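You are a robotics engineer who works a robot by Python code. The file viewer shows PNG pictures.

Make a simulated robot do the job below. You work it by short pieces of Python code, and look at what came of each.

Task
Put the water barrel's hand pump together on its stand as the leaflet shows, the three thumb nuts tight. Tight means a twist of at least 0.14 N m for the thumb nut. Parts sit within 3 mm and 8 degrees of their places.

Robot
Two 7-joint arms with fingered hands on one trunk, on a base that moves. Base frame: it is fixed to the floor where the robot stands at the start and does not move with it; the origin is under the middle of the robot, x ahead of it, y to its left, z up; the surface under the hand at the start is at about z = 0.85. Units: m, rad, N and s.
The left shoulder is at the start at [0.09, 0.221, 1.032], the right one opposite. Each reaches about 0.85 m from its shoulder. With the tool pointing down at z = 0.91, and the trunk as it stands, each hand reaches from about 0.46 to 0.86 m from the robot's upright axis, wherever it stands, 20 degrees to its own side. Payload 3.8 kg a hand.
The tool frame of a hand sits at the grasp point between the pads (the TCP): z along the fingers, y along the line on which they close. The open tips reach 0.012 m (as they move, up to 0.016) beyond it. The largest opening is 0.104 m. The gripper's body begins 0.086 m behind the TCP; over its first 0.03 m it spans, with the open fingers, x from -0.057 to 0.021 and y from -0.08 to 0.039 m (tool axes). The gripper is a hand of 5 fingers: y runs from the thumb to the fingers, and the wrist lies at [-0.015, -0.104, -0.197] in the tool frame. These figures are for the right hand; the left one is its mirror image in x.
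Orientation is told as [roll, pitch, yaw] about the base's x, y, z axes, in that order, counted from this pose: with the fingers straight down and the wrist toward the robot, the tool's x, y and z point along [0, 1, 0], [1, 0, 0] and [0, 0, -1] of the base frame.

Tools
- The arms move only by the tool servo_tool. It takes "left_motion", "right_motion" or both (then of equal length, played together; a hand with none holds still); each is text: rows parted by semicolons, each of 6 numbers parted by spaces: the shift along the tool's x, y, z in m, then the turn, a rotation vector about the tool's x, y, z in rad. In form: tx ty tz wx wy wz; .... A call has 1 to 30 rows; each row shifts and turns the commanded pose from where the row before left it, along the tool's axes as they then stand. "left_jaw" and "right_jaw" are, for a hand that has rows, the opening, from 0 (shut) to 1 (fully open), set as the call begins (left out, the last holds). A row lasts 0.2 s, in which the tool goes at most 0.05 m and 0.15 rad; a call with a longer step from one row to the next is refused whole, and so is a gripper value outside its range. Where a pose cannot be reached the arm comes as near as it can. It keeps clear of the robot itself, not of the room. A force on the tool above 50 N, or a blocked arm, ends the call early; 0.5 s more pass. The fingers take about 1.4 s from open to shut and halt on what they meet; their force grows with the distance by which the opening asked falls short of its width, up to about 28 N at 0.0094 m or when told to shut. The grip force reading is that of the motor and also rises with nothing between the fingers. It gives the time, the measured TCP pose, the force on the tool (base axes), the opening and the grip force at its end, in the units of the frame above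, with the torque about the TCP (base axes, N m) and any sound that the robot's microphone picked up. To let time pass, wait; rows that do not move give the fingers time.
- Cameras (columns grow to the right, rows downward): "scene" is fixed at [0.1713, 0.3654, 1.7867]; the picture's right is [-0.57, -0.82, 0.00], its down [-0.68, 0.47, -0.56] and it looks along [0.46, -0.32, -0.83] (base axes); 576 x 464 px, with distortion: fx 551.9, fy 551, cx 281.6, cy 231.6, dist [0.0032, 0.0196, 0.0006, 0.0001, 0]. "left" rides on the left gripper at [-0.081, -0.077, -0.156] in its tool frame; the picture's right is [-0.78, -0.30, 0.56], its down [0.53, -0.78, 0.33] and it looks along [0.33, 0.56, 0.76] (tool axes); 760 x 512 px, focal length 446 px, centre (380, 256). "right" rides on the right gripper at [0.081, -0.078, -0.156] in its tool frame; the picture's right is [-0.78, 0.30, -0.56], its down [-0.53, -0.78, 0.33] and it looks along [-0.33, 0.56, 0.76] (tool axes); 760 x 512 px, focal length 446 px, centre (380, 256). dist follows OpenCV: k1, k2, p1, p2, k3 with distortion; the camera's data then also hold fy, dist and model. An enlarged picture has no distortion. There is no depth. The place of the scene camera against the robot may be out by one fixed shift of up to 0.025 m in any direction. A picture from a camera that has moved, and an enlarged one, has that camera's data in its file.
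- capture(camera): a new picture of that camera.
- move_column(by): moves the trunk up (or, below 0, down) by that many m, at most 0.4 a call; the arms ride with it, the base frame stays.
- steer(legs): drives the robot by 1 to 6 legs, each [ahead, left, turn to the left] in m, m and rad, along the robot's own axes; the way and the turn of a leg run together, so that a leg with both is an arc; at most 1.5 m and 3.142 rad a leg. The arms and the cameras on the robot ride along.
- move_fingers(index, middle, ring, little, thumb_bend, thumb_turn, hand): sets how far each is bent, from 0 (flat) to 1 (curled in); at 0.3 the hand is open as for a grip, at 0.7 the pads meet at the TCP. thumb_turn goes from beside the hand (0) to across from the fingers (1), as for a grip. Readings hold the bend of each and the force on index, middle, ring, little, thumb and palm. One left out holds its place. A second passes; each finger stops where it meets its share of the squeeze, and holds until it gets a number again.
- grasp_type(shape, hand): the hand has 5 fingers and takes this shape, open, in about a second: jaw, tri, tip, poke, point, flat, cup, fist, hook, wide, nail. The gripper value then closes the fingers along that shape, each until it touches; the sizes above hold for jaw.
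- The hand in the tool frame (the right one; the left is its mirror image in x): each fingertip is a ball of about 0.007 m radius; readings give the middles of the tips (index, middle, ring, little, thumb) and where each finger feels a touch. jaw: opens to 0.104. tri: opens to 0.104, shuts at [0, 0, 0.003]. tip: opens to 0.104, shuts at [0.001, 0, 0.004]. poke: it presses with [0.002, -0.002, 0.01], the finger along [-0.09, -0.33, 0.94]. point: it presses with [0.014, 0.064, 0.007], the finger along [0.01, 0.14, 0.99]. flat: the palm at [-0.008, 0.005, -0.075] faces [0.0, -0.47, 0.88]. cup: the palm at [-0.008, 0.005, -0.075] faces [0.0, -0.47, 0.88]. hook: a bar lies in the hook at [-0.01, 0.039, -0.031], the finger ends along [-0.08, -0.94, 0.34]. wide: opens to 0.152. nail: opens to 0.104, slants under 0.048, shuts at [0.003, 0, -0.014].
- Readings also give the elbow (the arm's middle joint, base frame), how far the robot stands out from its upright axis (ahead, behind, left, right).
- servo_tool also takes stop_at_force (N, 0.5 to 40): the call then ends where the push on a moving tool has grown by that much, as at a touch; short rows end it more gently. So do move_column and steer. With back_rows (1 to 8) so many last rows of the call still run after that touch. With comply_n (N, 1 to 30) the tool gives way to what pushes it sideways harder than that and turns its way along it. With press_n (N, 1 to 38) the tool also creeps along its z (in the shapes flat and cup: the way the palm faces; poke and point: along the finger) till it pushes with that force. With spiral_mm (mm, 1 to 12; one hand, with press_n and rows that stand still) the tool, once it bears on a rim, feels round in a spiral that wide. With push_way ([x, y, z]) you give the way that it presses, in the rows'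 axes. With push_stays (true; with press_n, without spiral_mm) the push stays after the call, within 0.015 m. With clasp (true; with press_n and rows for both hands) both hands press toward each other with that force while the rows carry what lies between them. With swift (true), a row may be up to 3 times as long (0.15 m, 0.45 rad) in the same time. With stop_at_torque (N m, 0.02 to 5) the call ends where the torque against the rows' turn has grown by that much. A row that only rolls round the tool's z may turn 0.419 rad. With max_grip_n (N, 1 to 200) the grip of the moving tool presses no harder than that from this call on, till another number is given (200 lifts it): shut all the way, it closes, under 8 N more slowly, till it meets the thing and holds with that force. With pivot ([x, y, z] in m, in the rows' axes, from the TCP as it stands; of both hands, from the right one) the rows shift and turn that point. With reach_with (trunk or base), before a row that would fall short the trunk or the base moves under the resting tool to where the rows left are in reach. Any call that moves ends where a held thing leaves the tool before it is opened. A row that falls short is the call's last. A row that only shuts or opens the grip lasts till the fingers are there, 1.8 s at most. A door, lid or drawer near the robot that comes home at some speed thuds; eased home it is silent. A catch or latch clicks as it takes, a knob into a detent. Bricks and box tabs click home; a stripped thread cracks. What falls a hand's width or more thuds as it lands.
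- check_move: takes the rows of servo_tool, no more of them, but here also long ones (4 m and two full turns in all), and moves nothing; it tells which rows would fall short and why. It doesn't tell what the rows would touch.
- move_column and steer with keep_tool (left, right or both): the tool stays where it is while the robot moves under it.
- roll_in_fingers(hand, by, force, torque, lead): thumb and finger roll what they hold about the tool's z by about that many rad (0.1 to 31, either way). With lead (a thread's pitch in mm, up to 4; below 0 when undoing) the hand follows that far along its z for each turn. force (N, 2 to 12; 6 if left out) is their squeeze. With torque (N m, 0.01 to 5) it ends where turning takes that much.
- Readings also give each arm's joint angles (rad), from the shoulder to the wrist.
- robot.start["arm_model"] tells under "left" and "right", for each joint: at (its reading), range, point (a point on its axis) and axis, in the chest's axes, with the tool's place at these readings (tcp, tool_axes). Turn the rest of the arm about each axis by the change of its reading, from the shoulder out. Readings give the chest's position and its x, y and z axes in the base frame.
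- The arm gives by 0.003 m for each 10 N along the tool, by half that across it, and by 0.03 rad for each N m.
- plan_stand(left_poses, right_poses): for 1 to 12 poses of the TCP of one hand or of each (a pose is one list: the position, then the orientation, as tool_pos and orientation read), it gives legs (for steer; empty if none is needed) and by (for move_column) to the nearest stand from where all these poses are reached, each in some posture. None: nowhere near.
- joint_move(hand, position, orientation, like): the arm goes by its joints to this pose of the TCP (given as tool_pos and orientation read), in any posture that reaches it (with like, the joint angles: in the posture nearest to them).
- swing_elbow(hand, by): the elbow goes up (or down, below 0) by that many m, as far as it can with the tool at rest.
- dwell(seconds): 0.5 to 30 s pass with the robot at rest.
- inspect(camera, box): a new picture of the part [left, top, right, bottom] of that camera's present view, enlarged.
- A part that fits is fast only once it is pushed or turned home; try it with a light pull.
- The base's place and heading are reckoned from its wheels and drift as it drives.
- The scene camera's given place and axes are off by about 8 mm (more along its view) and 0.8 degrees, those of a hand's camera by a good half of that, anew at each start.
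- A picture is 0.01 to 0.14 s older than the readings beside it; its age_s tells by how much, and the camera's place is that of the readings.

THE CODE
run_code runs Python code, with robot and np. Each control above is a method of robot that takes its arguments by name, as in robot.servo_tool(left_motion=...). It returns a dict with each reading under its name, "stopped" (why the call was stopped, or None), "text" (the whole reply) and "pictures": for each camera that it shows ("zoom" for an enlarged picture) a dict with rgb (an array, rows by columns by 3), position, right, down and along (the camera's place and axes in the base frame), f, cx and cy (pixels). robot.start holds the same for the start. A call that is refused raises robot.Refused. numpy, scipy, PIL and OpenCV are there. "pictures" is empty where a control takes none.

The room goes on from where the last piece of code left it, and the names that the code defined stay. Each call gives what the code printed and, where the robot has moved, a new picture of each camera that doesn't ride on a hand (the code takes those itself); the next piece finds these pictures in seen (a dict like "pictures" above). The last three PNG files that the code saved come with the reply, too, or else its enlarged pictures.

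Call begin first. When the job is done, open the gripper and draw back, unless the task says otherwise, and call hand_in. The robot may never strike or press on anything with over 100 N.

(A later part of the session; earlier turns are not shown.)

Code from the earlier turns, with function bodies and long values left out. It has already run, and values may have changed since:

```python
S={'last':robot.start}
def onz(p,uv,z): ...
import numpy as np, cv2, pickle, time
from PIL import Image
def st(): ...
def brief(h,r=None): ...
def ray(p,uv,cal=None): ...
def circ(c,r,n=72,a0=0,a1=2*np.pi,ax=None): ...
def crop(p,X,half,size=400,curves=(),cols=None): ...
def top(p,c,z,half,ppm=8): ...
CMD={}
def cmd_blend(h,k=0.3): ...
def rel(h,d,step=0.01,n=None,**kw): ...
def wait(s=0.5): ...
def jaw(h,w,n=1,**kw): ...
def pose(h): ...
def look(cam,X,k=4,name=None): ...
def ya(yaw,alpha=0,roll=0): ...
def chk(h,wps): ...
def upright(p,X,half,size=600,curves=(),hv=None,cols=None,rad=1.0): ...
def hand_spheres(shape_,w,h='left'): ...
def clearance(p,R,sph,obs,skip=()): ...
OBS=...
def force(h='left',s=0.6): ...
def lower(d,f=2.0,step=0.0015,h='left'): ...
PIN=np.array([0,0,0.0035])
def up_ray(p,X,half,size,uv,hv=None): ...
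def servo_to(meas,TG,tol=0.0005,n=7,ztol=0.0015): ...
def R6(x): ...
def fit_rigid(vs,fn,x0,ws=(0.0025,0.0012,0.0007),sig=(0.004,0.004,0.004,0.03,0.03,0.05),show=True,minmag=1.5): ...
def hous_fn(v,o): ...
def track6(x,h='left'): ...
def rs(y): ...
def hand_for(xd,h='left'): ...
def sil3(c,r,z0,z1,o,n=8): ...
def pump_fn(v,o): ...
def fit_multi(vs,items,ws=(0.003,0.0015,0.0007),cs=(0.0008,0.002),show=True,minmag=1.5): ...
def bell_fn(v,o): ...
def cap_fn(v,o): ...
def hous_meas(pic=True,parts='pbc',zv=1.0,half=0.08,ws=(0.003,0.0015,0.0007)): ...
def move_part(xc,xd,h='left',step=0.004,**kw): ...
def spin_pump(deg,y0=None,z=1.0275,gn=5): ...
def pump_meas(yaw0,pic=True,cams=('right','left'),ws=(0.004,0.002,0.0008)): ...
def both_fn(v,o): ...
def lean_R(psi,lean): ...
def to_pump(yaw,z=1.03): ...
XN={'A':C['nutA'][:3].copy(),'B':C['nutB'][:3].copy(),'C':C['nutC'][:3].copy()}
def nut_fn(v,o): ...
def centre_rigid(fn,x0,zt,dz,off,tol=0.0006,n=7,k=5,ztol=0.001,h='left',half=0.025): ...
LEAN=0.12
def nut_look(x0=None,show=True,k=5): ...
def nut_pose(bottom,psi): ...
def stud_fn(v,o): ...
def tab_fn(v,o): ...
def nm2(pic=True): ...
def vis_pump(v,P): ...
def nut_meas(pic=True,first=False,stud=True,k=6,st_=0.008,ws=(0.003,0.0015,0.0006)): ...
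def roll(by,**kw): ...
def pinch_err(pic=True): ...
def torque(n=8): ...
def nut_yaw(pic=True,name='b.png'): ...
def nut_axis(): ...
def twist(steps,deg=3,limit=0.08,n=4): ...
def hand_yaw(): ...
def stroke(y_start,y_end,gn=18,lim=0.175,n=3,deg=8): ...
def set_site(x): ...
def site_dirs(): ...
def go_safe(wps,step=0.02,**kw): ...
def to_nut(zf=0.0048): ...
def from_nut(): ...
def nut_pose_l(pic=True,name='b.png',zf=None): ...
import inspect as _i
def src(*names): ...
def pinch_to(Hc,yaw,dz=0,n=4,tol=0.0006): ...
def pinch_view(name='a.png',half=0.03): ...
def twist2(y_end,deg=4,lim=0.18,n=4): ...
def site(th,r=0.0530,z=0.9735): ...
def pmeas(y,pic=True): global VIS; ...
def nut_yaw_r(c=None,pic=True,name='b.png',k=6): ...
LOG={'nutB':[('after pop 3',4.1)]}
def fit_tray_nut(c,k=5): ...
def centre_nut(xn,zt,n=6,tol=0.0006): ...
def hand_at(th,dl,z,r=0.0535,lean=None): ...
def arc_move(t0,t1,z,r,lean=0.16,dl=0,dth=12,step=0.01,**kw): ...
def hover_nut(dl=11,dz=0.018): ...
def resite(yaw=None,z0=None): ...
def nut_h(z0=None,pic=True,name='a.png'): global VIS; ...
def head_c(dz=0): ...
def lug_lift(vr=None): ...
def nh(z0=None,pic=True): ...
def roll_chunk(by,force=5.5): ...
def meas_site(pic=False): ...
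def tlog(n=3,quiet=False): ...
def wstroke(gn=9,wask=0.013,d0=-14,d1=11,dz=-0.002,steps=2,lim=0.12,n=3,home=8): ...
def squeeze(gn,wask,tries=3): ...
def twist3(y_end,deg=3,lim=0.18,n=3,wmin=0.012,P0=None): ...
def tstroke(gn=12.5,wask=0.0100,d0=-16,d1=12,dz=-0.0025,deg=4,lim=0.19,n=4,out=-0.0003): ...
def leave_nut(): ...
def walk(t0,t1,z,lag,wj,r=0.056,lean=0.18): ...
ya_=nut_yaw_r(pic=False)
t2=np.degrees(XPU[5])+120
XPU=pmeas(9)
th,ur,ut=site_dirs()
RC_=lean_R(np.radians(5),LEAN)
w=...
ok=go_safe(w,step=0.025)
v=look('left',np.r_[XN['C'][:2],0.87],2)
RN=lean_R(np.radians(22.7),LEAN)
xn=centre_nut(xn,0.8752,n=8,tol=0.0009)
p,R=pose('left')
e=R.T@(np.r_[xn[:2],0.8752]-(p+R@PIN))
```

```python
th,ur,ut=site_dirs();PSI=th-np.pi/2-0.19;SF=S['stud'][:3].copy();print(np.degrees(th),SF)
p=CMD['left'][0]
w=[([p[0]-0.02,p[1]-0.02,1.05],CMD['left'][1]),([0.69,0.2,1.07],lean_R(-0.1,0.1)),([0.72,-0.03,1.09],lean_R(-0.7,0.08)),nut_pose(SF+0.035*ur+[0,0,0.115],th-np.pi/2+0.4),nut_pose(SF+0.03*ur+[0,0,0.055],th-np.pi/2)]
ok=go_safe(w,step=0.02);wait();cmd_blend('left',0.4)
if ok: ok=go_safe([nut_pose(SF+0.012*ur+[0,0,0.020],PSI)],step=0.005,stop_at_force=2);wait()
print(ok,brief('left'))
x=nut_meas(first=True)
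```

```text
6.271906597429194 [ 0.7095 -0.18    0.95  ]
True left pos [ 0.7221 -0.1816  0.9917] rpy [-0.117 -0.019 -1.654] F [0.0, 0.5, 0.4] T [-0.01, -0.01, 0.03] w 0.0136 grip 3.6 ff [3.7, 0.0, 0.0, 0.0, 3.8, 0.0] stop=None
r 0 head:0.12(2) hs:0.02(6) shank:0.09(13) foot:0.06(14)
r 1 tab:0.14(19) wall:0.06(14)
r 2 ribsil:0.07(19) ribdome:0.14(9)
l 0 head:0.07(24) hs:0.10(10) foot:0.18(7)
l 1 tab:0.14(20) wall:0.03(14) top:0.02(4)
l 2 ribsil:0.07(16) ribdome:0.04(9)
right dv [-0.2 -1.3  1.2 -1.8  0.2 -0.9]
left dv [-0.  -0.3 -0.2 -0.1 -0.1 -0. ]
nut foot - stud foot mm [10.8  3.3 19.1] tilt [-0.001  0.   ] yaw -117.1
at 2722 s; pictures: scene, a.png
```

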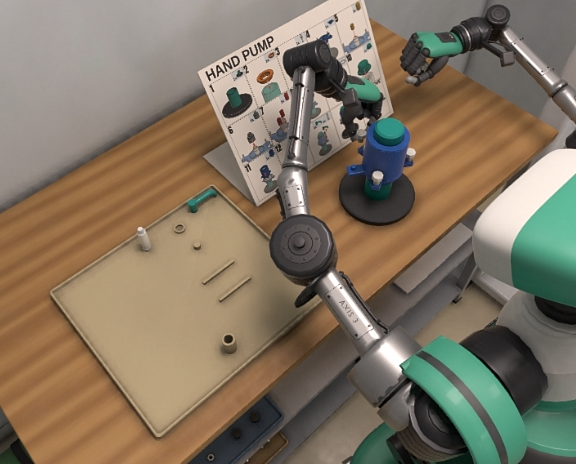

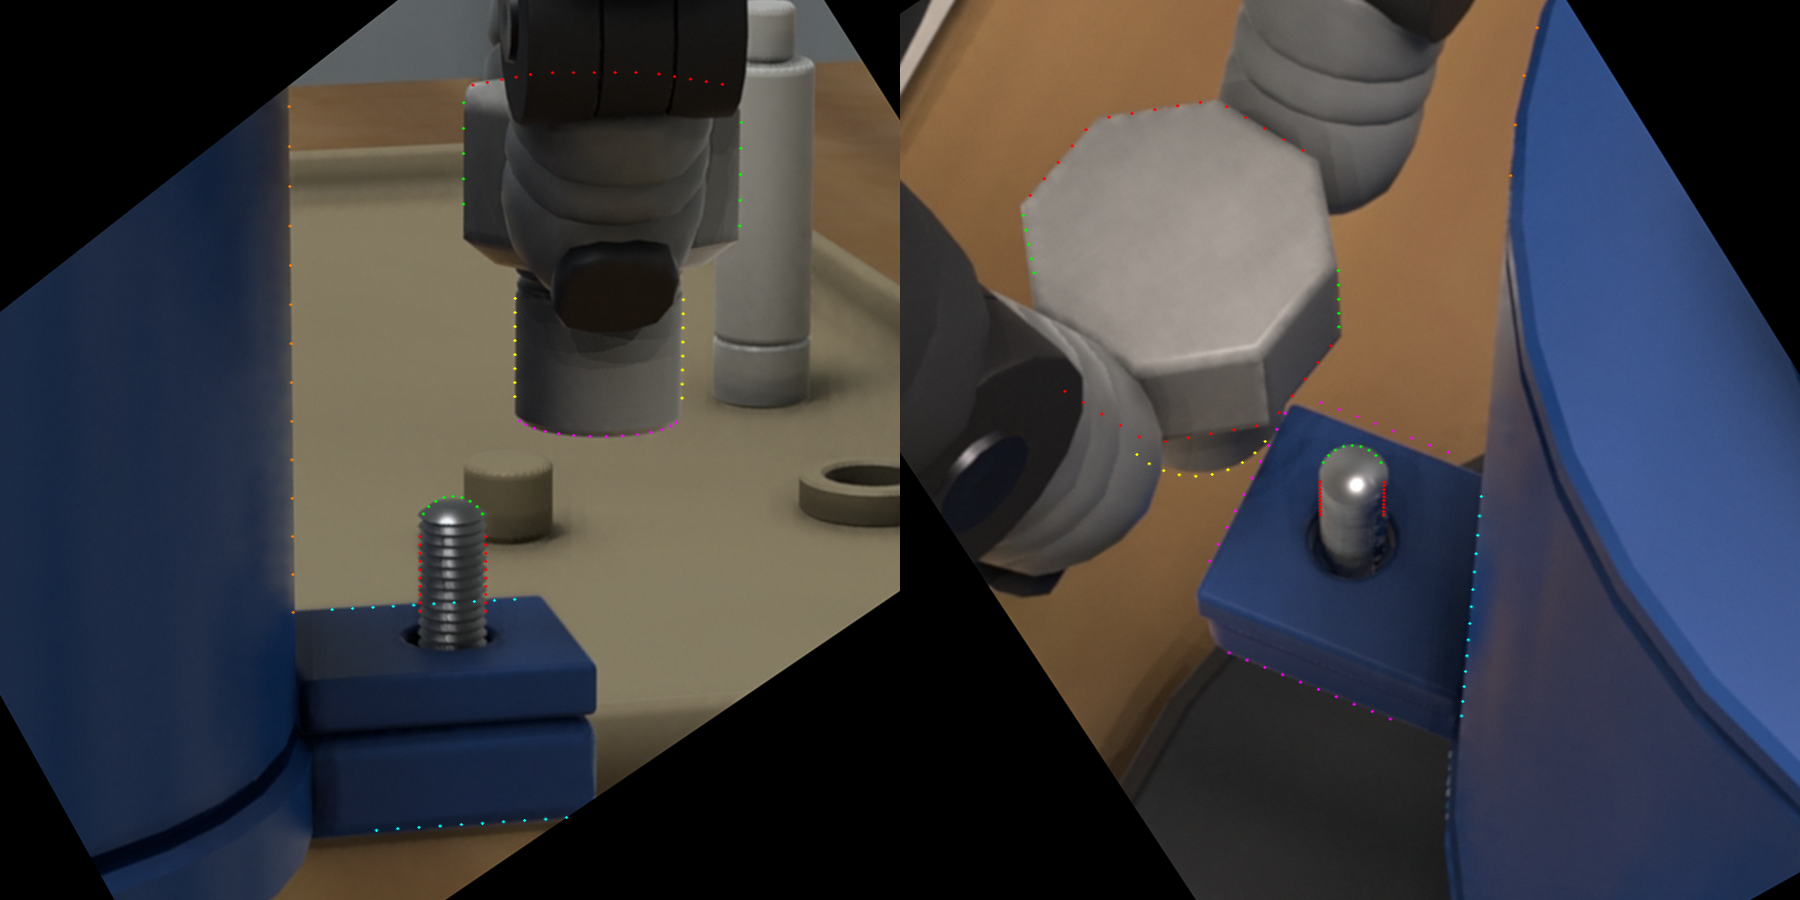

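```python
q=R6(S['tab']).T@(S['stud'][:3]-S['tab'][:3]);S['srel']=q[:2];print(q,np.degrees(S['tab'][5]))
th,ur,ut=site_dirs()
TG=S['stud'][:3]+[0,0,0.018]+0.003*ur
x,b=servo_to(nm2,TG,tol=0.0012,n=3)
TG=S['stud'][:3]+[0,0,0.017]+0.0002*ur
x,b=servo_to(nm2,TG,tol=0.0006,n=10,ztol=0.0012);print(force())
if np.linalg.norm((b-TG)[:2])<0.0008:
    r=lower(b[2]-0.950-0.0075,1.5);wait();print(force());x=nut_meas()
```

```text
[ 0.0524 -0.0001  0.    ] 5.538858498426381
nut foot - stud foot mm [10.8  3.3 19.1] tilt [-0.002  0.   ] yaw -117.1
nut foot - stud foot mm [ 3.1 -0.1 16.2] tilt [-0.002 -0.001] yaw -117.1
nut foot - stud foot mm [ 2.7  0.5 16.7] tilt [-0.001 -0.   ] yaw -117.2
nut foot - stud foot mm [ 2.7  0.5 16.7] tilt [ 0.001 -0.   ] yaw -117.2
nut foot - stud foot mm [ 2.7  0.5 16.7] tilt [ 0.002 -0.   ] yaw -117.2
nut foot - stud foot mm [ 0.3 -0.1 17.9] tilt [ 0.002 -0.001] yaw -117.0
nut foot - stud foot mm [ 0.3 -0.1 17.9] tilt [ 0.002 -0.002] yaw -116.9
[ 0.18  0.28 -0.23]
lowered 9.6 mm free F [-0.07  0.36 -0.54] w 0.0134 [2.5, 0.0, 0.1, 0.0, 2.7, 0.0]
[-0.18  0.25 -0.95]
nut foot - stud foot mm [-0.8  0.8  8.3] tilt [ 0.002 -0.005] yaw -118.3
at 2730 s; pictures: scene, a.png
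```

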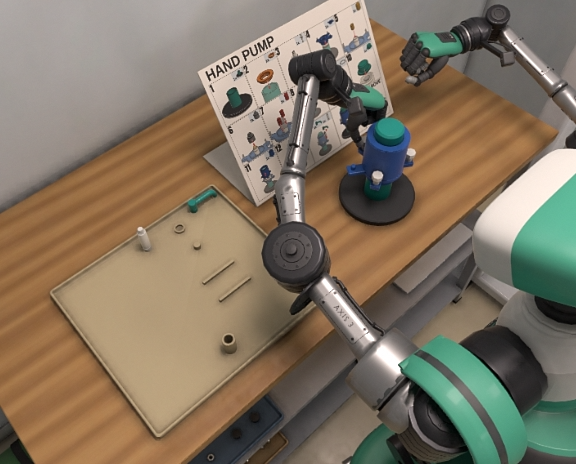

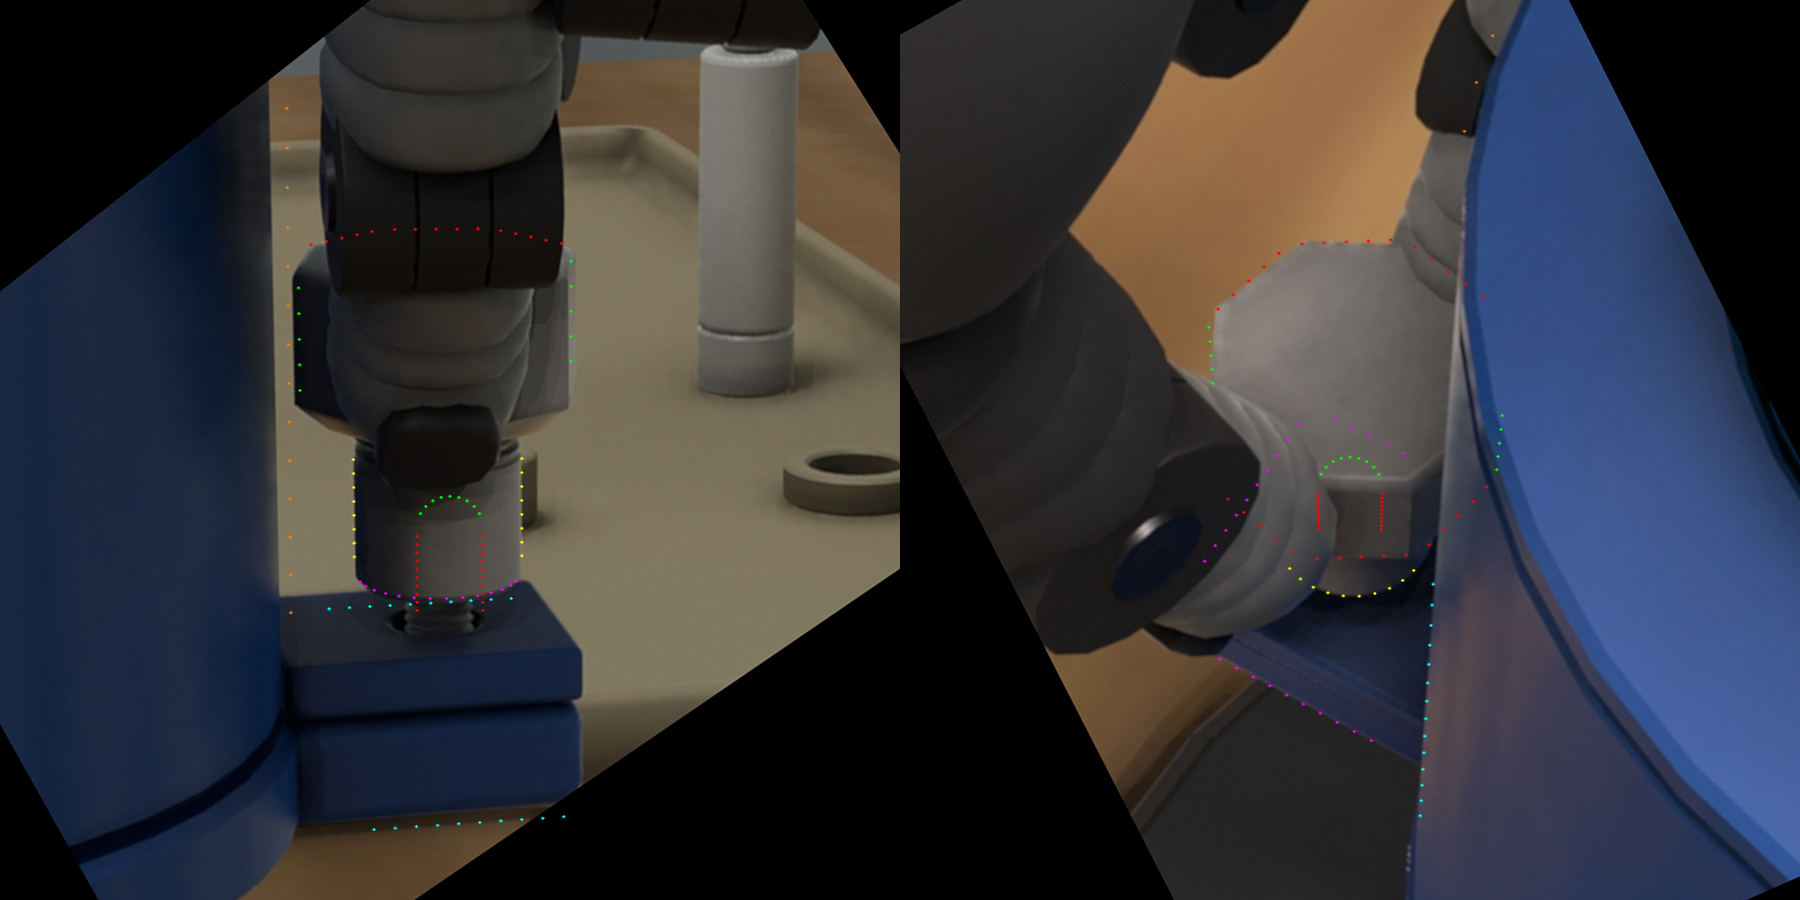

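```python
jaw('left',0.028,max_grip_n=5);wait(1.0)
z=nh(0.008)
def roll_round(by=5.0,force=5.5,dz=-0.0005):
    x,t=meas_site();pinch_to(head_c(),t-90-9,dz,n=3,tol=0.0008)
    z0=S['nz'];r=roll(by,force=force,lead=0.8);jaw('left',0.028);wait(0.6);z=nh(z0-by*0.0001);return r,z
for i in range(3):
    z0=z;r,z=roll_round(3.0 if i==0 else 5.0,5.0 if i==0 else 5.5)
    if z<0.0051 or z>z0-0.0001 or r['left_width']>0.03 or r['left_width']<0.017: break
```

```text
nut foot 7.90 mm over the plate, lug lifted 0.49, pump yaw 5.6
   foot over joint line 7.34 (line at 1.05)
nut yaw 10.4, on pump 4.8 (mod 45), flats vs pinch -7.4, inliers 14, centre in tool [-0.6 -2.2  3.9]
pinch err (tool) mm [0.2 0.1 3.1] yaw -92.7

  >> fingers rolled : 2.932
  >> strokes : 6
left pos [ 0.71   -0.1817  0.9798] rpy [-0.124  0.002 -1.621] F [0.0, 0.2, 0.3] T [0.03, 0.0, -0.02] w 0.0216 grip 0.0 ff [0.0, 0.1, 0.0, 0.0, 0.0, 0.0] stop=it turns too hard, or the strokes slip, at about 0.07 N m [[-0.2, 18.7, 4.7], [-0.1, -20.6, 3.3]] t 2751.3
nut foot 8.05 mm over the plate, lug lifted 0.70, pump yaw 6.4
   foot over joint line 7.40 (line at 1.35)
at 2752 s; pictures: scene, a.png
```

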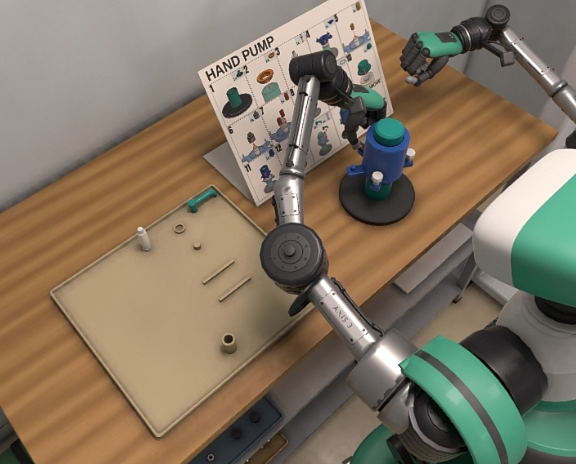

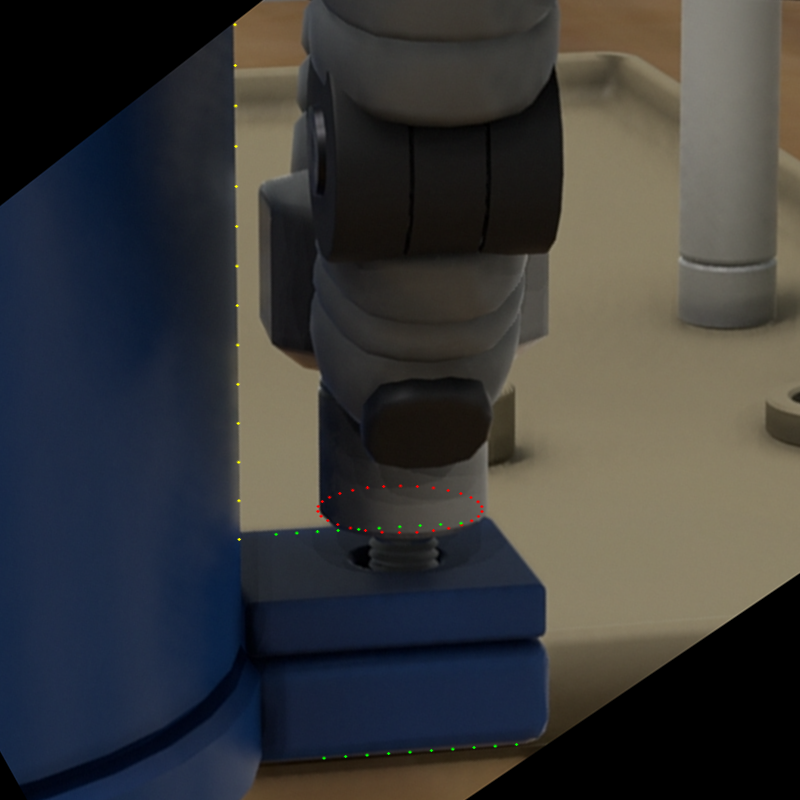

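```python
x,t=meas_site();S['a']=(np.degrees(x[5])-t)%45;S['turned']=0;S['nut']='C'
o=wstroke(gn=6,wask=0.014,dz=-0.001)
z=nh(0.008)
z0=z;r,z=roll_round(5.0,5.5)
```

```text
nut yaw 25.5, on pump 19.1 (mod 45), flats vs pinch 5.7, inliers 18, centre in tool [-0.8 -0.2  2.5]
pinch err (tool) mm [0.2 1.2 2.9] yaw -68.7
 yaw -81 Tz 0.023/0.025 Fr -0.1 Fz 0.1 w 16.2/15.9 ff [5.6, 5.5] x [-1.2 -1.7]
 yaw -94 Tz 0.010/0.015 Fr -0.5 Fz 0.1 w 16.0/15.9 ff [5.5, 5.4] x [-1.2 -1.7]
nut yaw 4.5, on pump 42.2 (mod 45), flats vs pinch -14.3, inliers 21, centre in tool [0.1 0.2 2.4]
== turned 21 (sum 21) torque 0.024 site 7.6
nut foot 8.00 mm over the plate, lug lifted 0.46, pump yaw 7.5
   foot over joint line 7.36 (line at 1.10)
nut yaw 5.4, on pump 42.9 (mod 45), flats vs pinch -13.4, inliers 22, centre in tool [0.3 0.3 2.7]
pinch err (tool) mm [-0.1 -0.7  3.3] yaw -91.2

  >> heard : thud
  >> fingers rolled : 5.131
  >> strokes : 5
left pos [ 0.7093 -0.1815  0.9799] rpy [-0.123 -0.001 -1.597] F [-0.7, 0.2, -0.6] T [0.01, 0.01, -0.03] w 0.0227 grip 0.1 ff [0.1, 0.1, 0.1, 0.0, 0.0, 0.1] stop=None [[-4.0, 17.9, 5.1], [2.5, -21.2, 3.2]] t 2785.6
nut foot 8.65 mm over the plate, lug lifted 4.37, pump yaw 7.6
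   foot over joint line 15.37 (line at -2.35)
at 2787 s; pictures: scene, a.png
```

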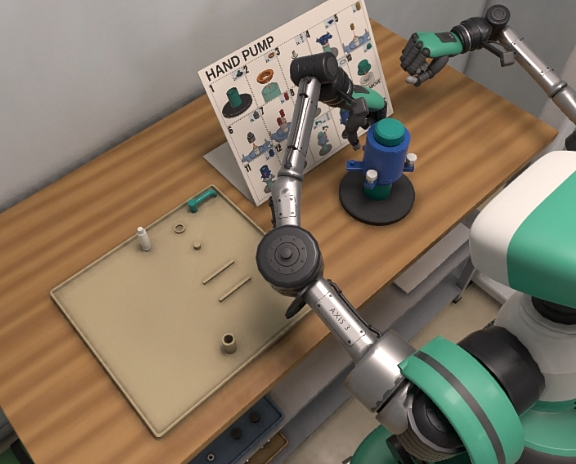

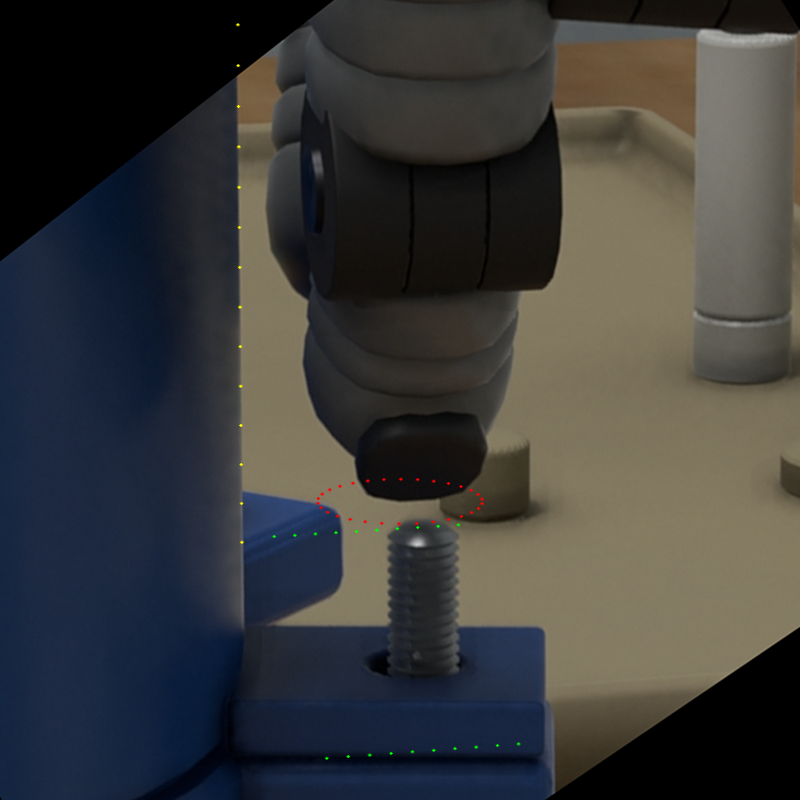

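```python
print(st()['text'][:600])
for c in ('scene','left','right'):
    r=robot.capture(camera=c);im=r['pictures'][c]['rgb'];Image.fromarray(im).resize((im.shape[1]*2,im.shape[0]*2),Image.BICUBIC).save(c+'.png')
```

```text
time_s: 2786.7
left_tool_pos: [0.7095, -0.1813, 0.9799]
left_orientation: [-0.122, 0.0, -1.592]
left_force: [-0.1, 0.5, 0.3]
left_mean force: [0.24, 0.2, -0.13]
left_torque: [0.0, 0.02, 0.04]
left_width: 0.0269
left_finger_force: 0.1
left_shape: tip
left_bend: [0.59, 0.93, 0.95, 0.96, 0.6, 1.0]
left_finger forces: [0.1, 0.0, 0.0, 0.1, 0.1, 0.0]
left_fingertips: [[-0.0002, 0.0196, 0.0041], [0.0088, -0.0037, -0.0475], [0.0251, -0.0072, -0.0546], [0.0362, -0.0086, -0.0623], [-0.0002, -0.0226, 0.0035]]
left_joint angles: [1.977, 0.215, -1.283, 1.03, 2.021, -1.48, -0.667]
left_elbow: [0.5161, 0.132
at 2787 s; pictures: scene.png, left.png, right.png
```

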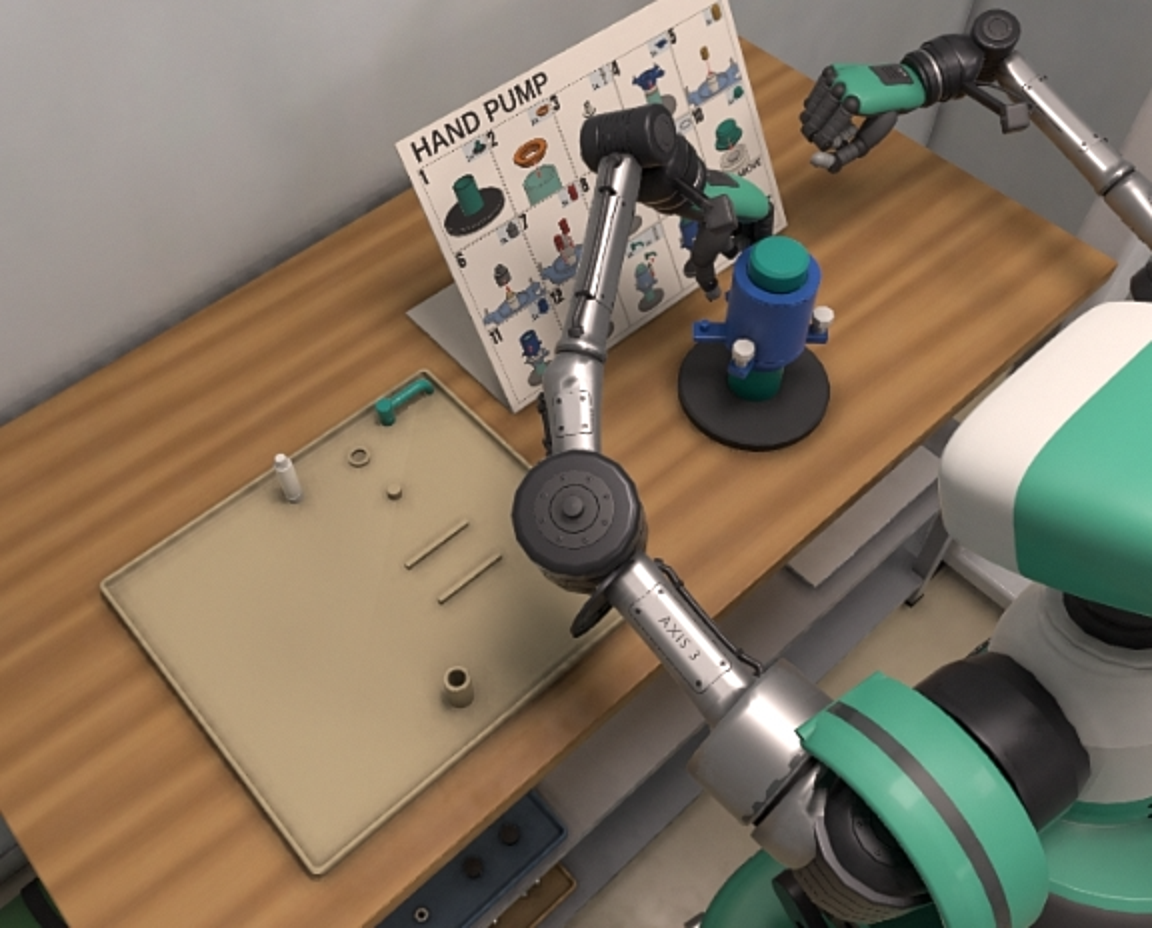

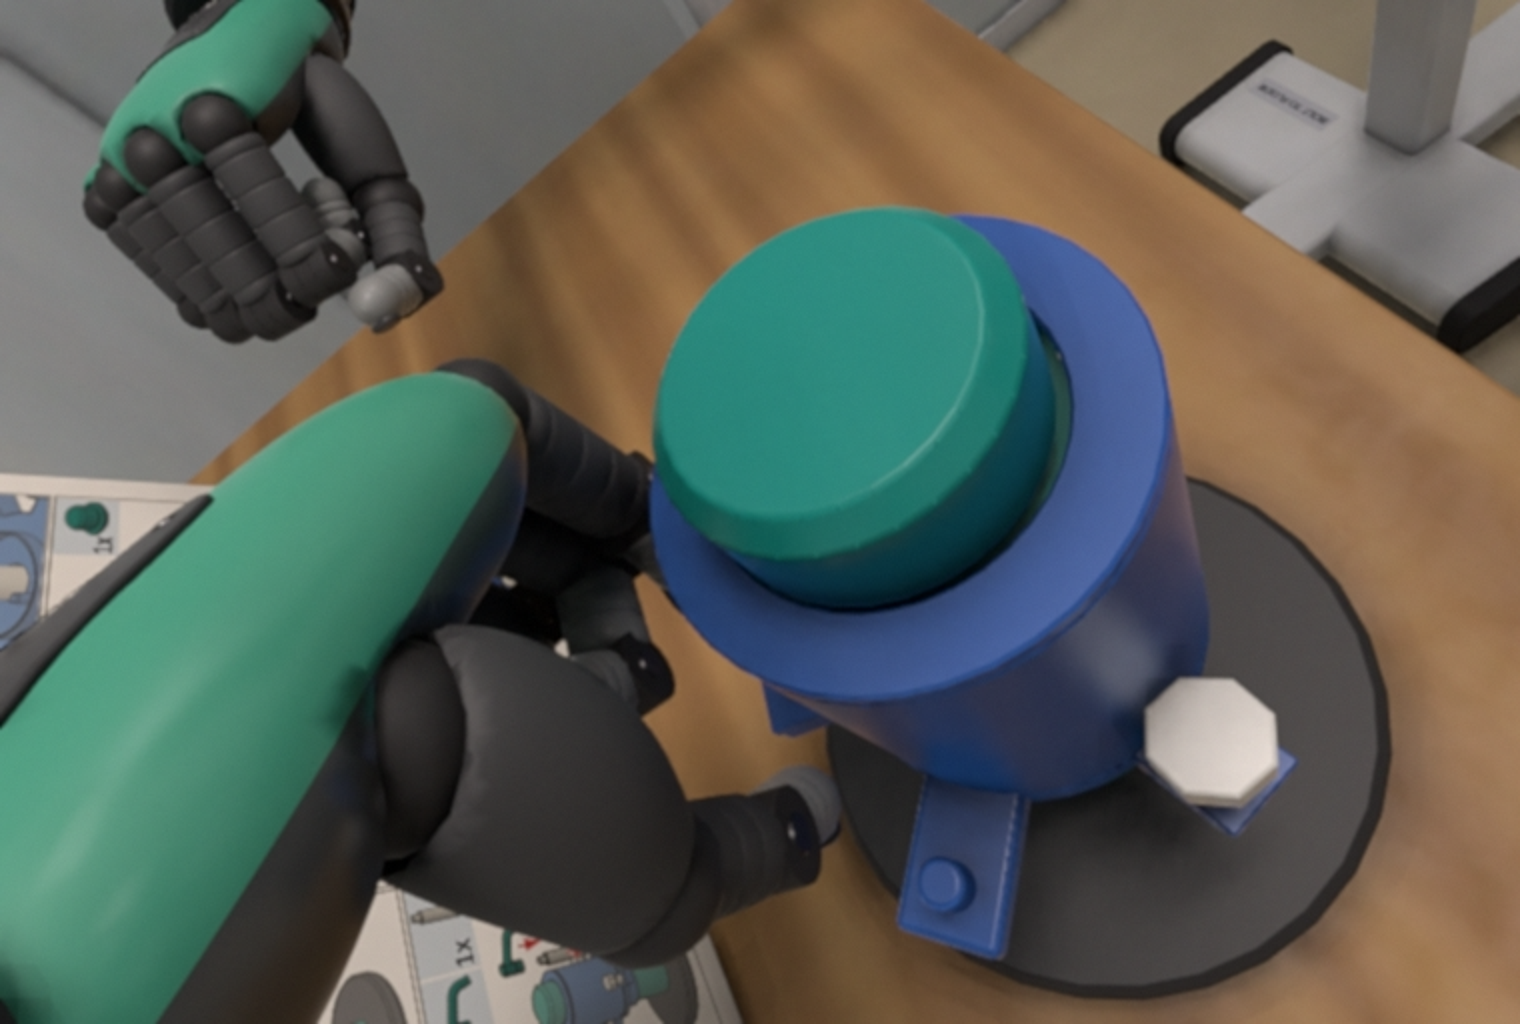

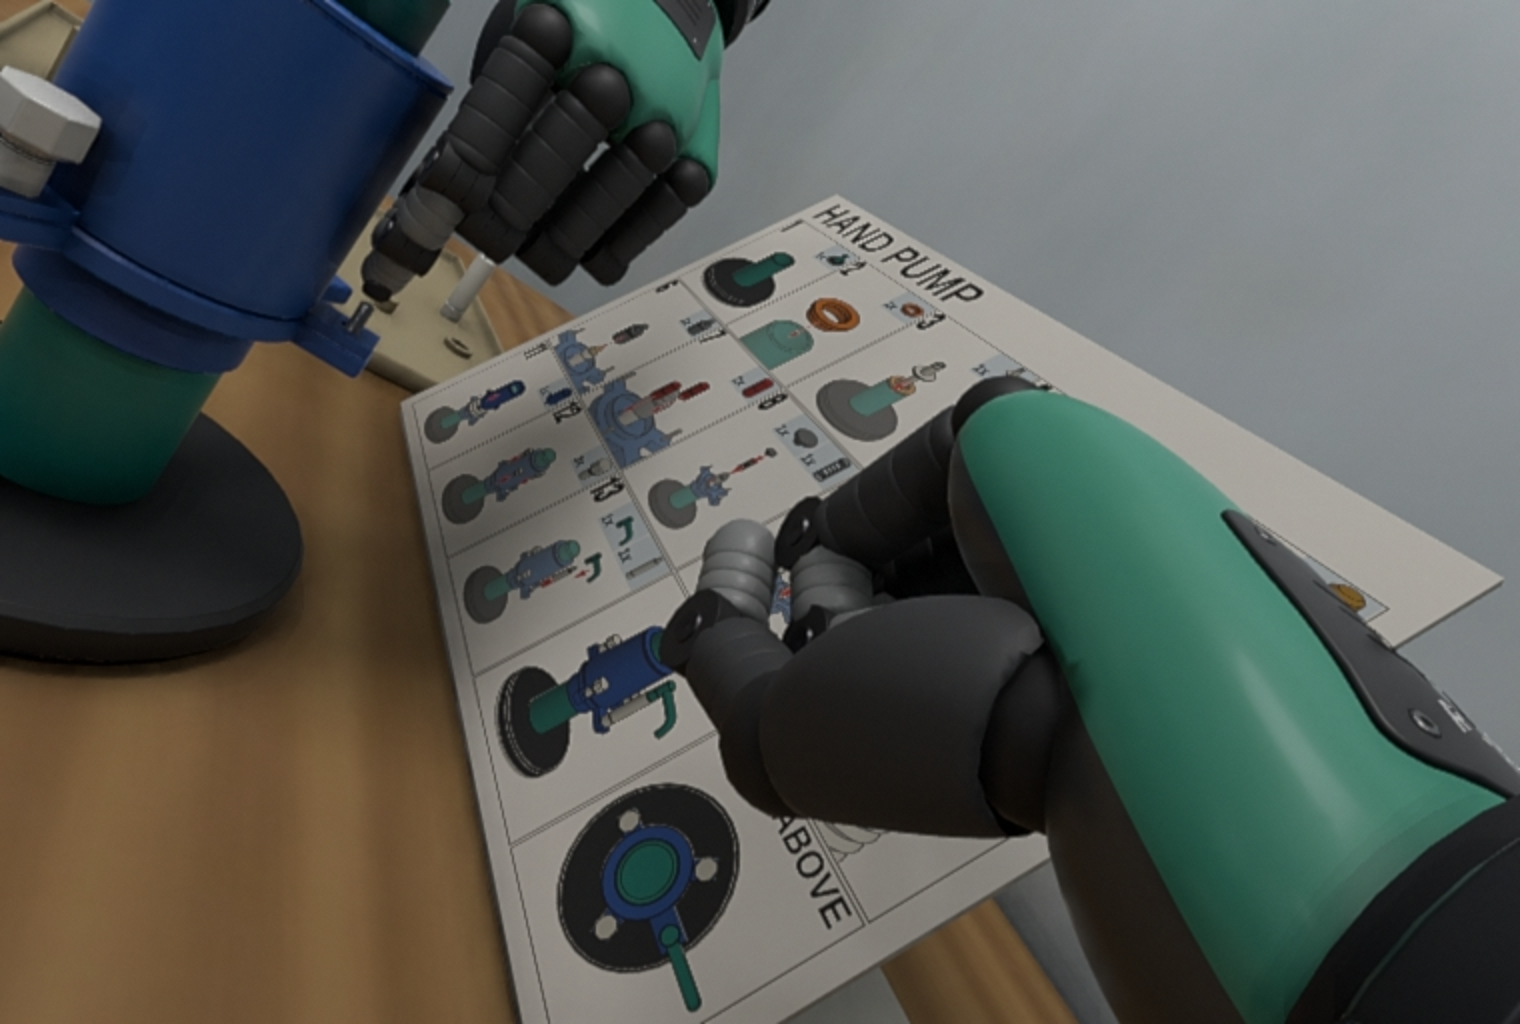

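```python
S['lift']=0;S['tab'][2]=0.9502
rel('left',[0.002,0,0.02],step=0.005)
th=np.radians(7)
w=[(site(8,0.085,1.03),lean_R(th-np.pi/2+0.1,LEAN)),(site(10,0.088,1.09),lean_R(th-np.pi/2+0.45,0.05)),([0.66,0.05,1.14],ya(-0.3)),([0.55,0.40,1.16],ya(0.3))]
print(go_safe(w,step=0.025));wait()
ims=[]
for box in ([0,0,288,232],[288,0,576,232],[0,232,288,464],[288,232,576,464]):
    r=robot.inspect(camera='scene',box=box);ims.append(cv2.resize(r['pictures']['zoom']['rgb'],(960,773),interpolation=cv2.INTER_CUBIC))
Image.fromarray(np.vstack([np.hstack(ims[:2]),np.hstack(ims[2:])])).save('a.png')
```

```text
True
at 2797 s; pictures: scene, a.png
```

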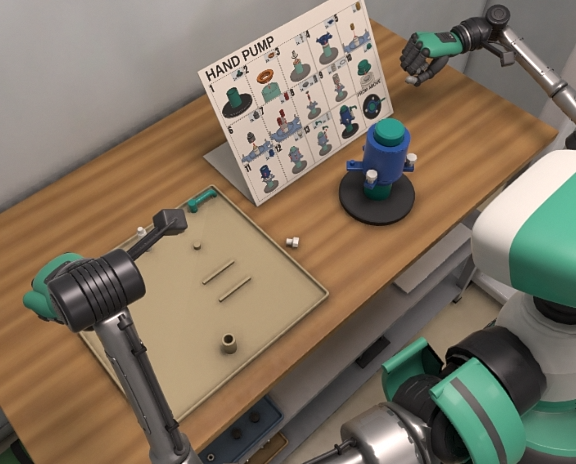

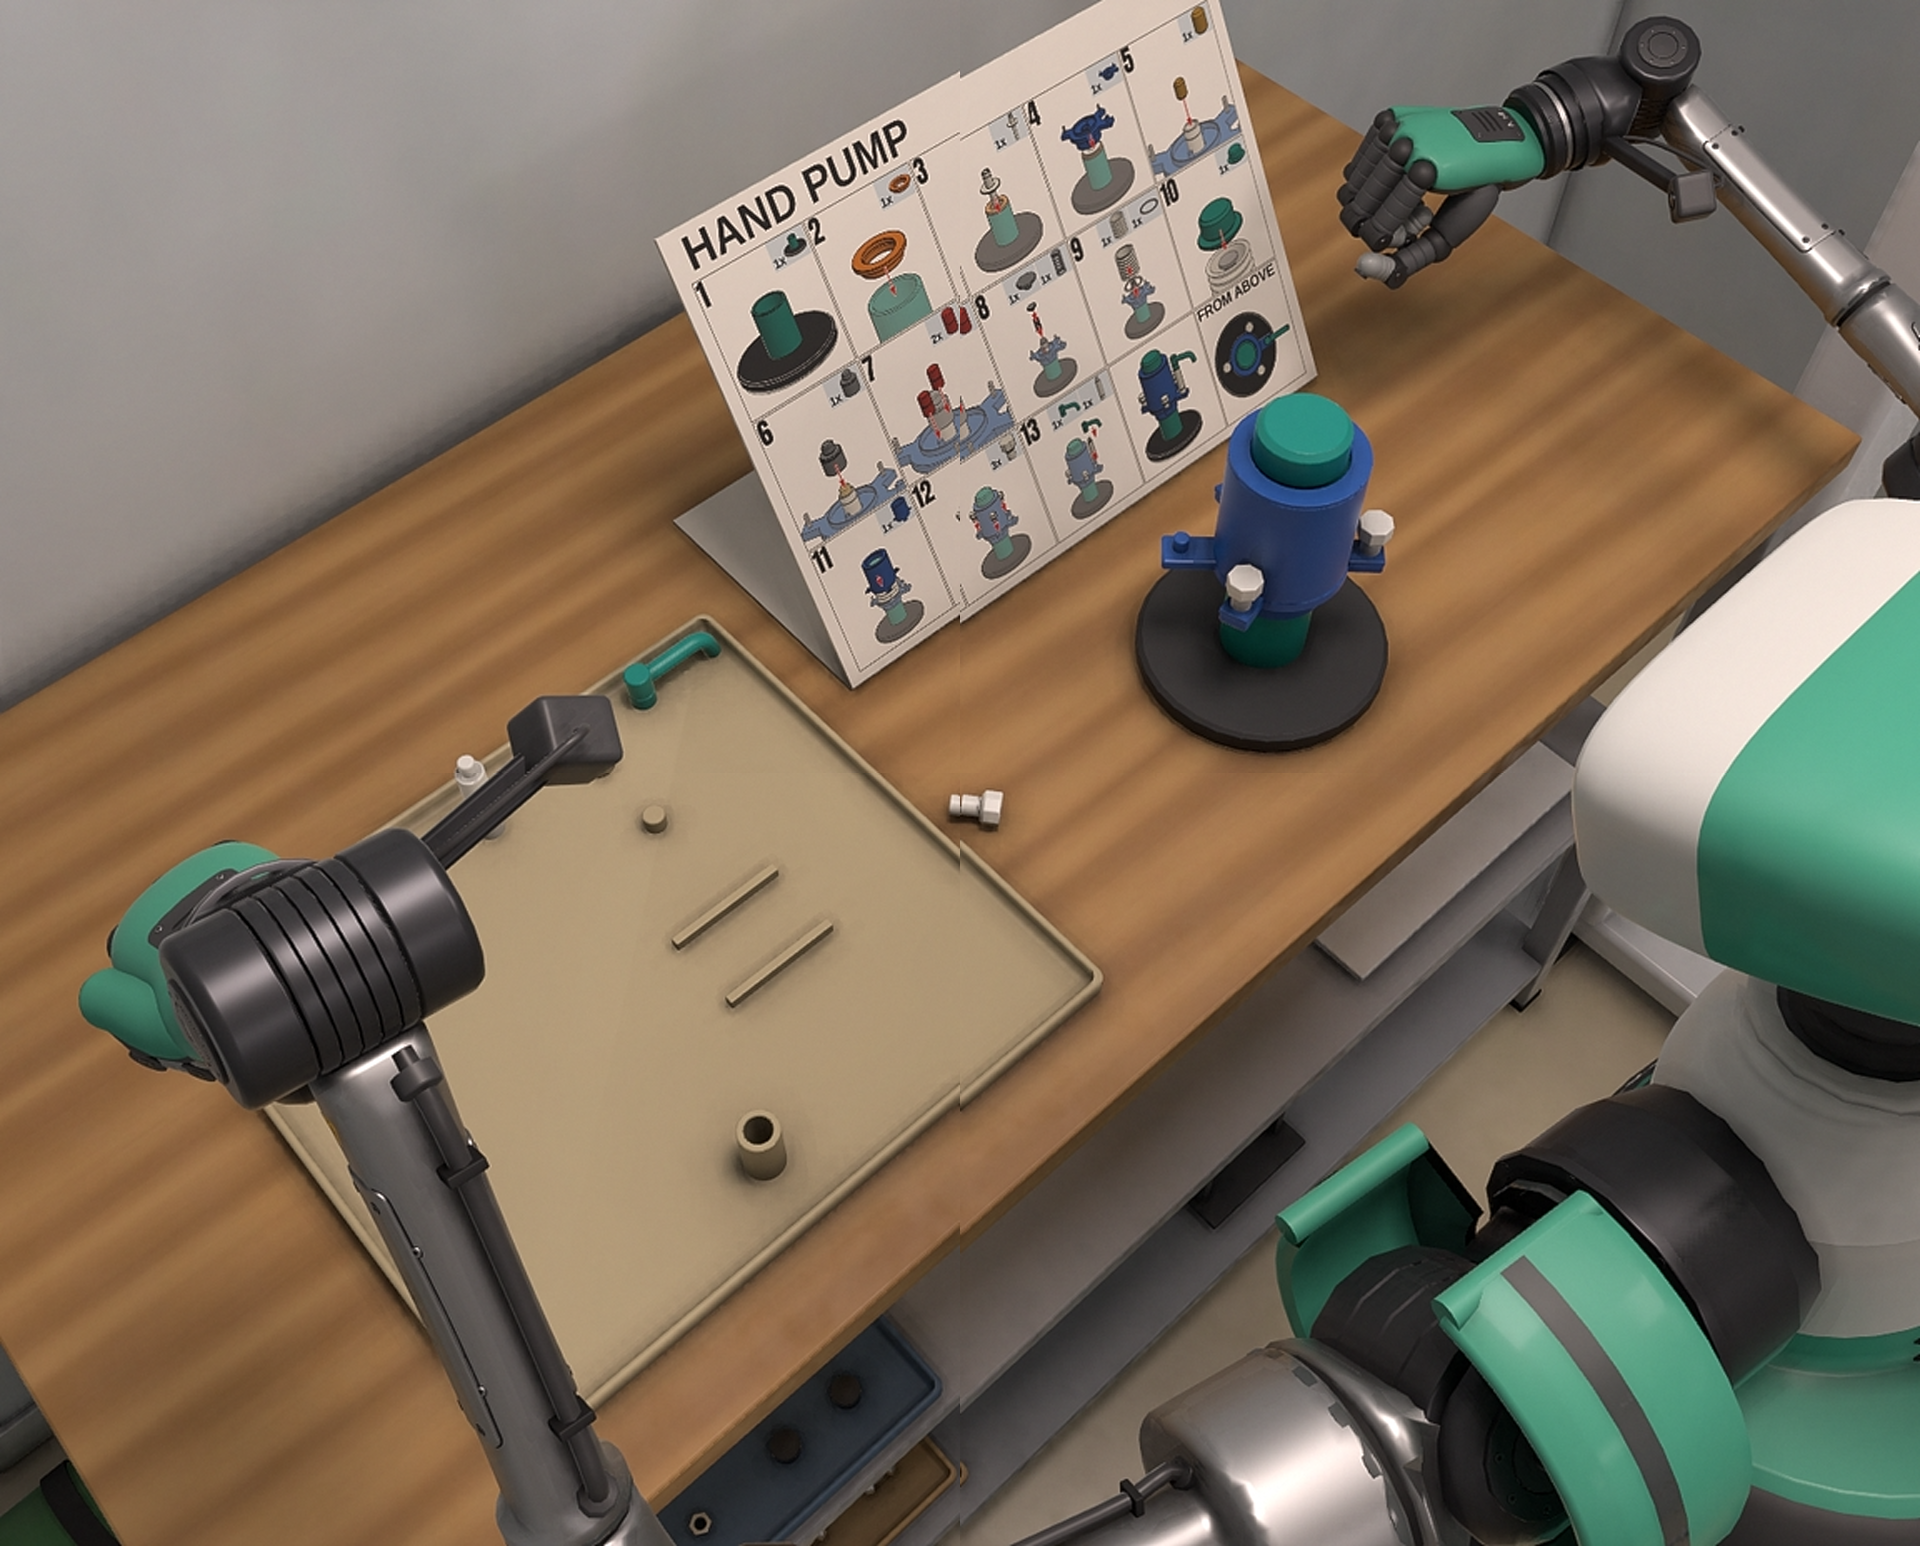

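```python
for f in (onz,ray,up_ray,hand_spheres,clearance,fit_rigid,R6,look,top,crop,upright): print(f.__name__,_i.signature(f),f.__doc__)
v=look('scene',np.array([0.66,0.03,0.86]),6)
Image.fromarray(upright(v,np.array([0.66,0.03,0.86]),0.05,600,[circ(np.array([0.66,0.03,0.86]),0.01,20),np.array([0.66,0.03,0.86])+np.linspace(0,0.03,7)[:,None]*[1,0,0]])).save('a.png')
print({k:(type(o),getattr(o,'shape',None)) for k,o in OBS.items()})
```

```text
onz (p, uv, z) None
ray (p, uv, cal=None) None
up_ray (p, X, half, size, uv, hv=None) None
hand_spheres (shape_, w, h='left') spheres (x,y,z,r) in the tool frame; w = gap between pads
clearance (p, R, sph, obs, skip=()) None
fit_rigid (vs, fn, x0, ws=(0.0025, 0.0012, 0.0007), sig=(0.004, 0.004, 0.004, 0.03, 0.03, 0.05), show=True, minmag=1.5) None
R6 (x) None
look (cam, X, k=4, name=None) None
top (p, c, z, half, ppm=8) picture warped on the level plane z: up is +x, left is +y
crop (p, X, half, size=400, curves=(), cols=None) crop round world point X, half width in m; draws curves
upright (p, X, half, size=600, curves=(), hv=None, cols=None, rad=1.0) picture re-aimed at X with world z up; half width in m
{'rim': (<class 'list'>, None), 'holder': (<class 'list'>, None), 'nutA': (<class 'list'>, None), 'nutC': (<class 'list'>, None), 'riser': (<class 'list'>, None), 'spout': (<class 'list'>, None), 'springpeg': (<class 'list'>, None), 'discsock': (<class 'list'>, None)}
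at 2797 s; pictures: a.png
```

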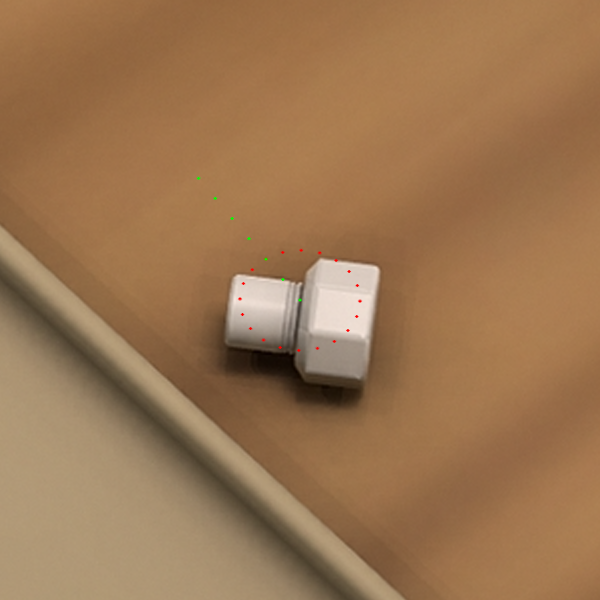

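```python
NH=np.array([0.653,0.0275,0.8596])
print(go_safe([([0.64,0.15,1.06],ya(-0.4)),(NH+[0,0,0.10],ya(np.radians(-41)))],step=0.025));wait();cmd_blend('left',0.4)
for ln in (-40,-50,-55):
    R=lean_R(np.radians(-41),np.radians(ln));print(ln,chk('left',[(NH+[0,0,0.10],R),(NH-R@PIN,R)]))
for ps_ in (-60,-41,-20,0):
    R=lean_R(np.radians(ps_),np.radians(40));print(ps_,chk('left',[(NH+[0,0,0.10],R),(np.array([0.62,0.17,0.876]),R)]))
v=look('left',NH,3);v['dv']=np.zeros(6);vs_=look('scene',NH,6)
Image.fromarray(np.hstack([top(v,NH,0.8596,0.05,8),top(vs_,NH,0.8596,0.05,8)])).save('a.png')
print(np.round(np.array(hand_spheres('tip',0.02))*1000).tolist())
```

```text
True
-40 every row is in reach
-50 every row is in reach
-55 every row is in reach
-60 every row is in reach
-41 every row is in reach
-20 every row is in reach
0 every row is in reach
[[0.0, 17.0, 4.0, 7.0], [-1.0, 20.0, -1.0, 8.0], [-2.0, 23.0, -6.0, 8.0], [-2.0, 23.0, -6.0, 8.0], [-2.0, 24.0, -13.0, 8.0], [-3.0, 26.0, -19.0, 8.0], [-3.0, 28.0, -25.0, 9.0], [-4.0, 29.0, -31.0, 9.0], [-4.0, 29.0, -31.0, 9.0], [-6.0, 29.0, -43.0, 9.0], [-7.0, 29.0, -54.0, 10.0], [-8.0, 28.0, -66.0, 10.0], [-10.0, 28.0, -78.0, 10.0], [9.0, 28.0, -78.0, 9.0], [9.0, 28.0, -66.0, 9.0], [9.0, 28.0, -54.0, 9.0], [9.0, 28.0, -43.0, 9.0], [9.0, 28.0, -31.0, 9.0], [9.0, 28.0, -31.0, 9.0], [9.0, 22.0, -31.0, 9.0], [9.0, 15.0, -31.0, 8.0], [9.0, 8.0, -31.0, 8.0], [9.0, 2.0, -31.0, 8.0], [9.0, 2.0, -31.0, 8.0], [9.0, -1.0, -39.0, 8.0], [9.0, -4.0, -47.0, 7.0], [26.0, 28.0, -78.0, 9.0], [26.0, 28.0, -68.0, 9.0], [26.0, 28.0, -58.0, 9.0], [26.0, 28.0, -49.0, 9.0], [26.0, 28.0, -39.0, 9.0], [26.0, 28.0, -39.0, 9.0], [26.0, 22.0, -39.0, 9.0], [26.0, 15.0, -39.0, 8.0], [26.0, 8.0, -39.0, 8.0], [26.0, 2.0, -39.0, 8.0], [26.0, 2.0, -39.0, 8.0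], [26.0, -1.0, -47.0, 8.0], [26.0, -4.0, -55.0, 7.0], [40.0, 28.0, -78.0, 9.0], [40.0, 28.0, -70.0, 9.0], [40.0, 28.0, -62.0, 9.0], [40.0, 28.0, -54.0, 9.0], [40.0, 28.0, -46.0, 9.0], [40.0, 28.0, -46.0, 9.0], [40.0, 22.0, -46.0, 9.0], [40.0, 15.0, -46.0, 8.0], [40.0, 8.0, -46.0, 8.0], [40.0, 2.0, -46.0, 8.0], [40.0, 2.0, -46.0, 8.0], [40.0, -1.0, -54.0, 8.0], [40.0, -4.0, -62.0, 7.0], [0.0, -17.0, 2.0, 8.0], [0.0, -21.0, -4.0, 8.0], [0.0, -26.0, -10.0, 8.0], [0.0, -30.0, -16.0, 9.0], [0.0, -30.0, -16.0, 9.0], [-0.0, -32.0, -25.0, 9.0], [-1.0, -34.0, -33.0, 10.0], [-2.0, -35.0, -42.0, 10.0], [-2.0, -37.0, -50.0, 11.0], [-2.0, -37.0, -50.0, 13.0], [-2.0, -38.0, -61.0, 15.0], [-1.0, -38.0, -73.0, 17.0], [-0.0, -39.0, -84.0, 19.0], [0.0, -40.0, -95.0, 21.0], [-9.0, 28.0, -85.0, 12.0], [-9.0, 5.0, -92.0, 12.0], [-9.0, -20.0, -104.0, 12.0], [-9.0, -60.0, -110.0, 12.0], [10.0, 28.0, -85.0, 12.0], [10.0, 5.0, -92.0, 12.0], [10.0, -20.0, -104.0, 12.0], [10.0, -60.0, -110.0, 12.0], [30.0, 28.0, -85.0, 12.0], [30.0, 5.0, -92.0, 12.0], [30.0, -20.0, -104.0, 12.0], [30.0, -60.0, -110.0, 12.0], [46.0, 28.0, -85.0, 12.0], [46.0, 5.0, -92.0, 12.0], [46.0, -20.0, -104.0, 12.0], [46.0, -60.0, -110.0, 12.0], [-81.0, -77.0, -156.0, 30.0]]
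at 2802 s; pictures: scene, a.png
```

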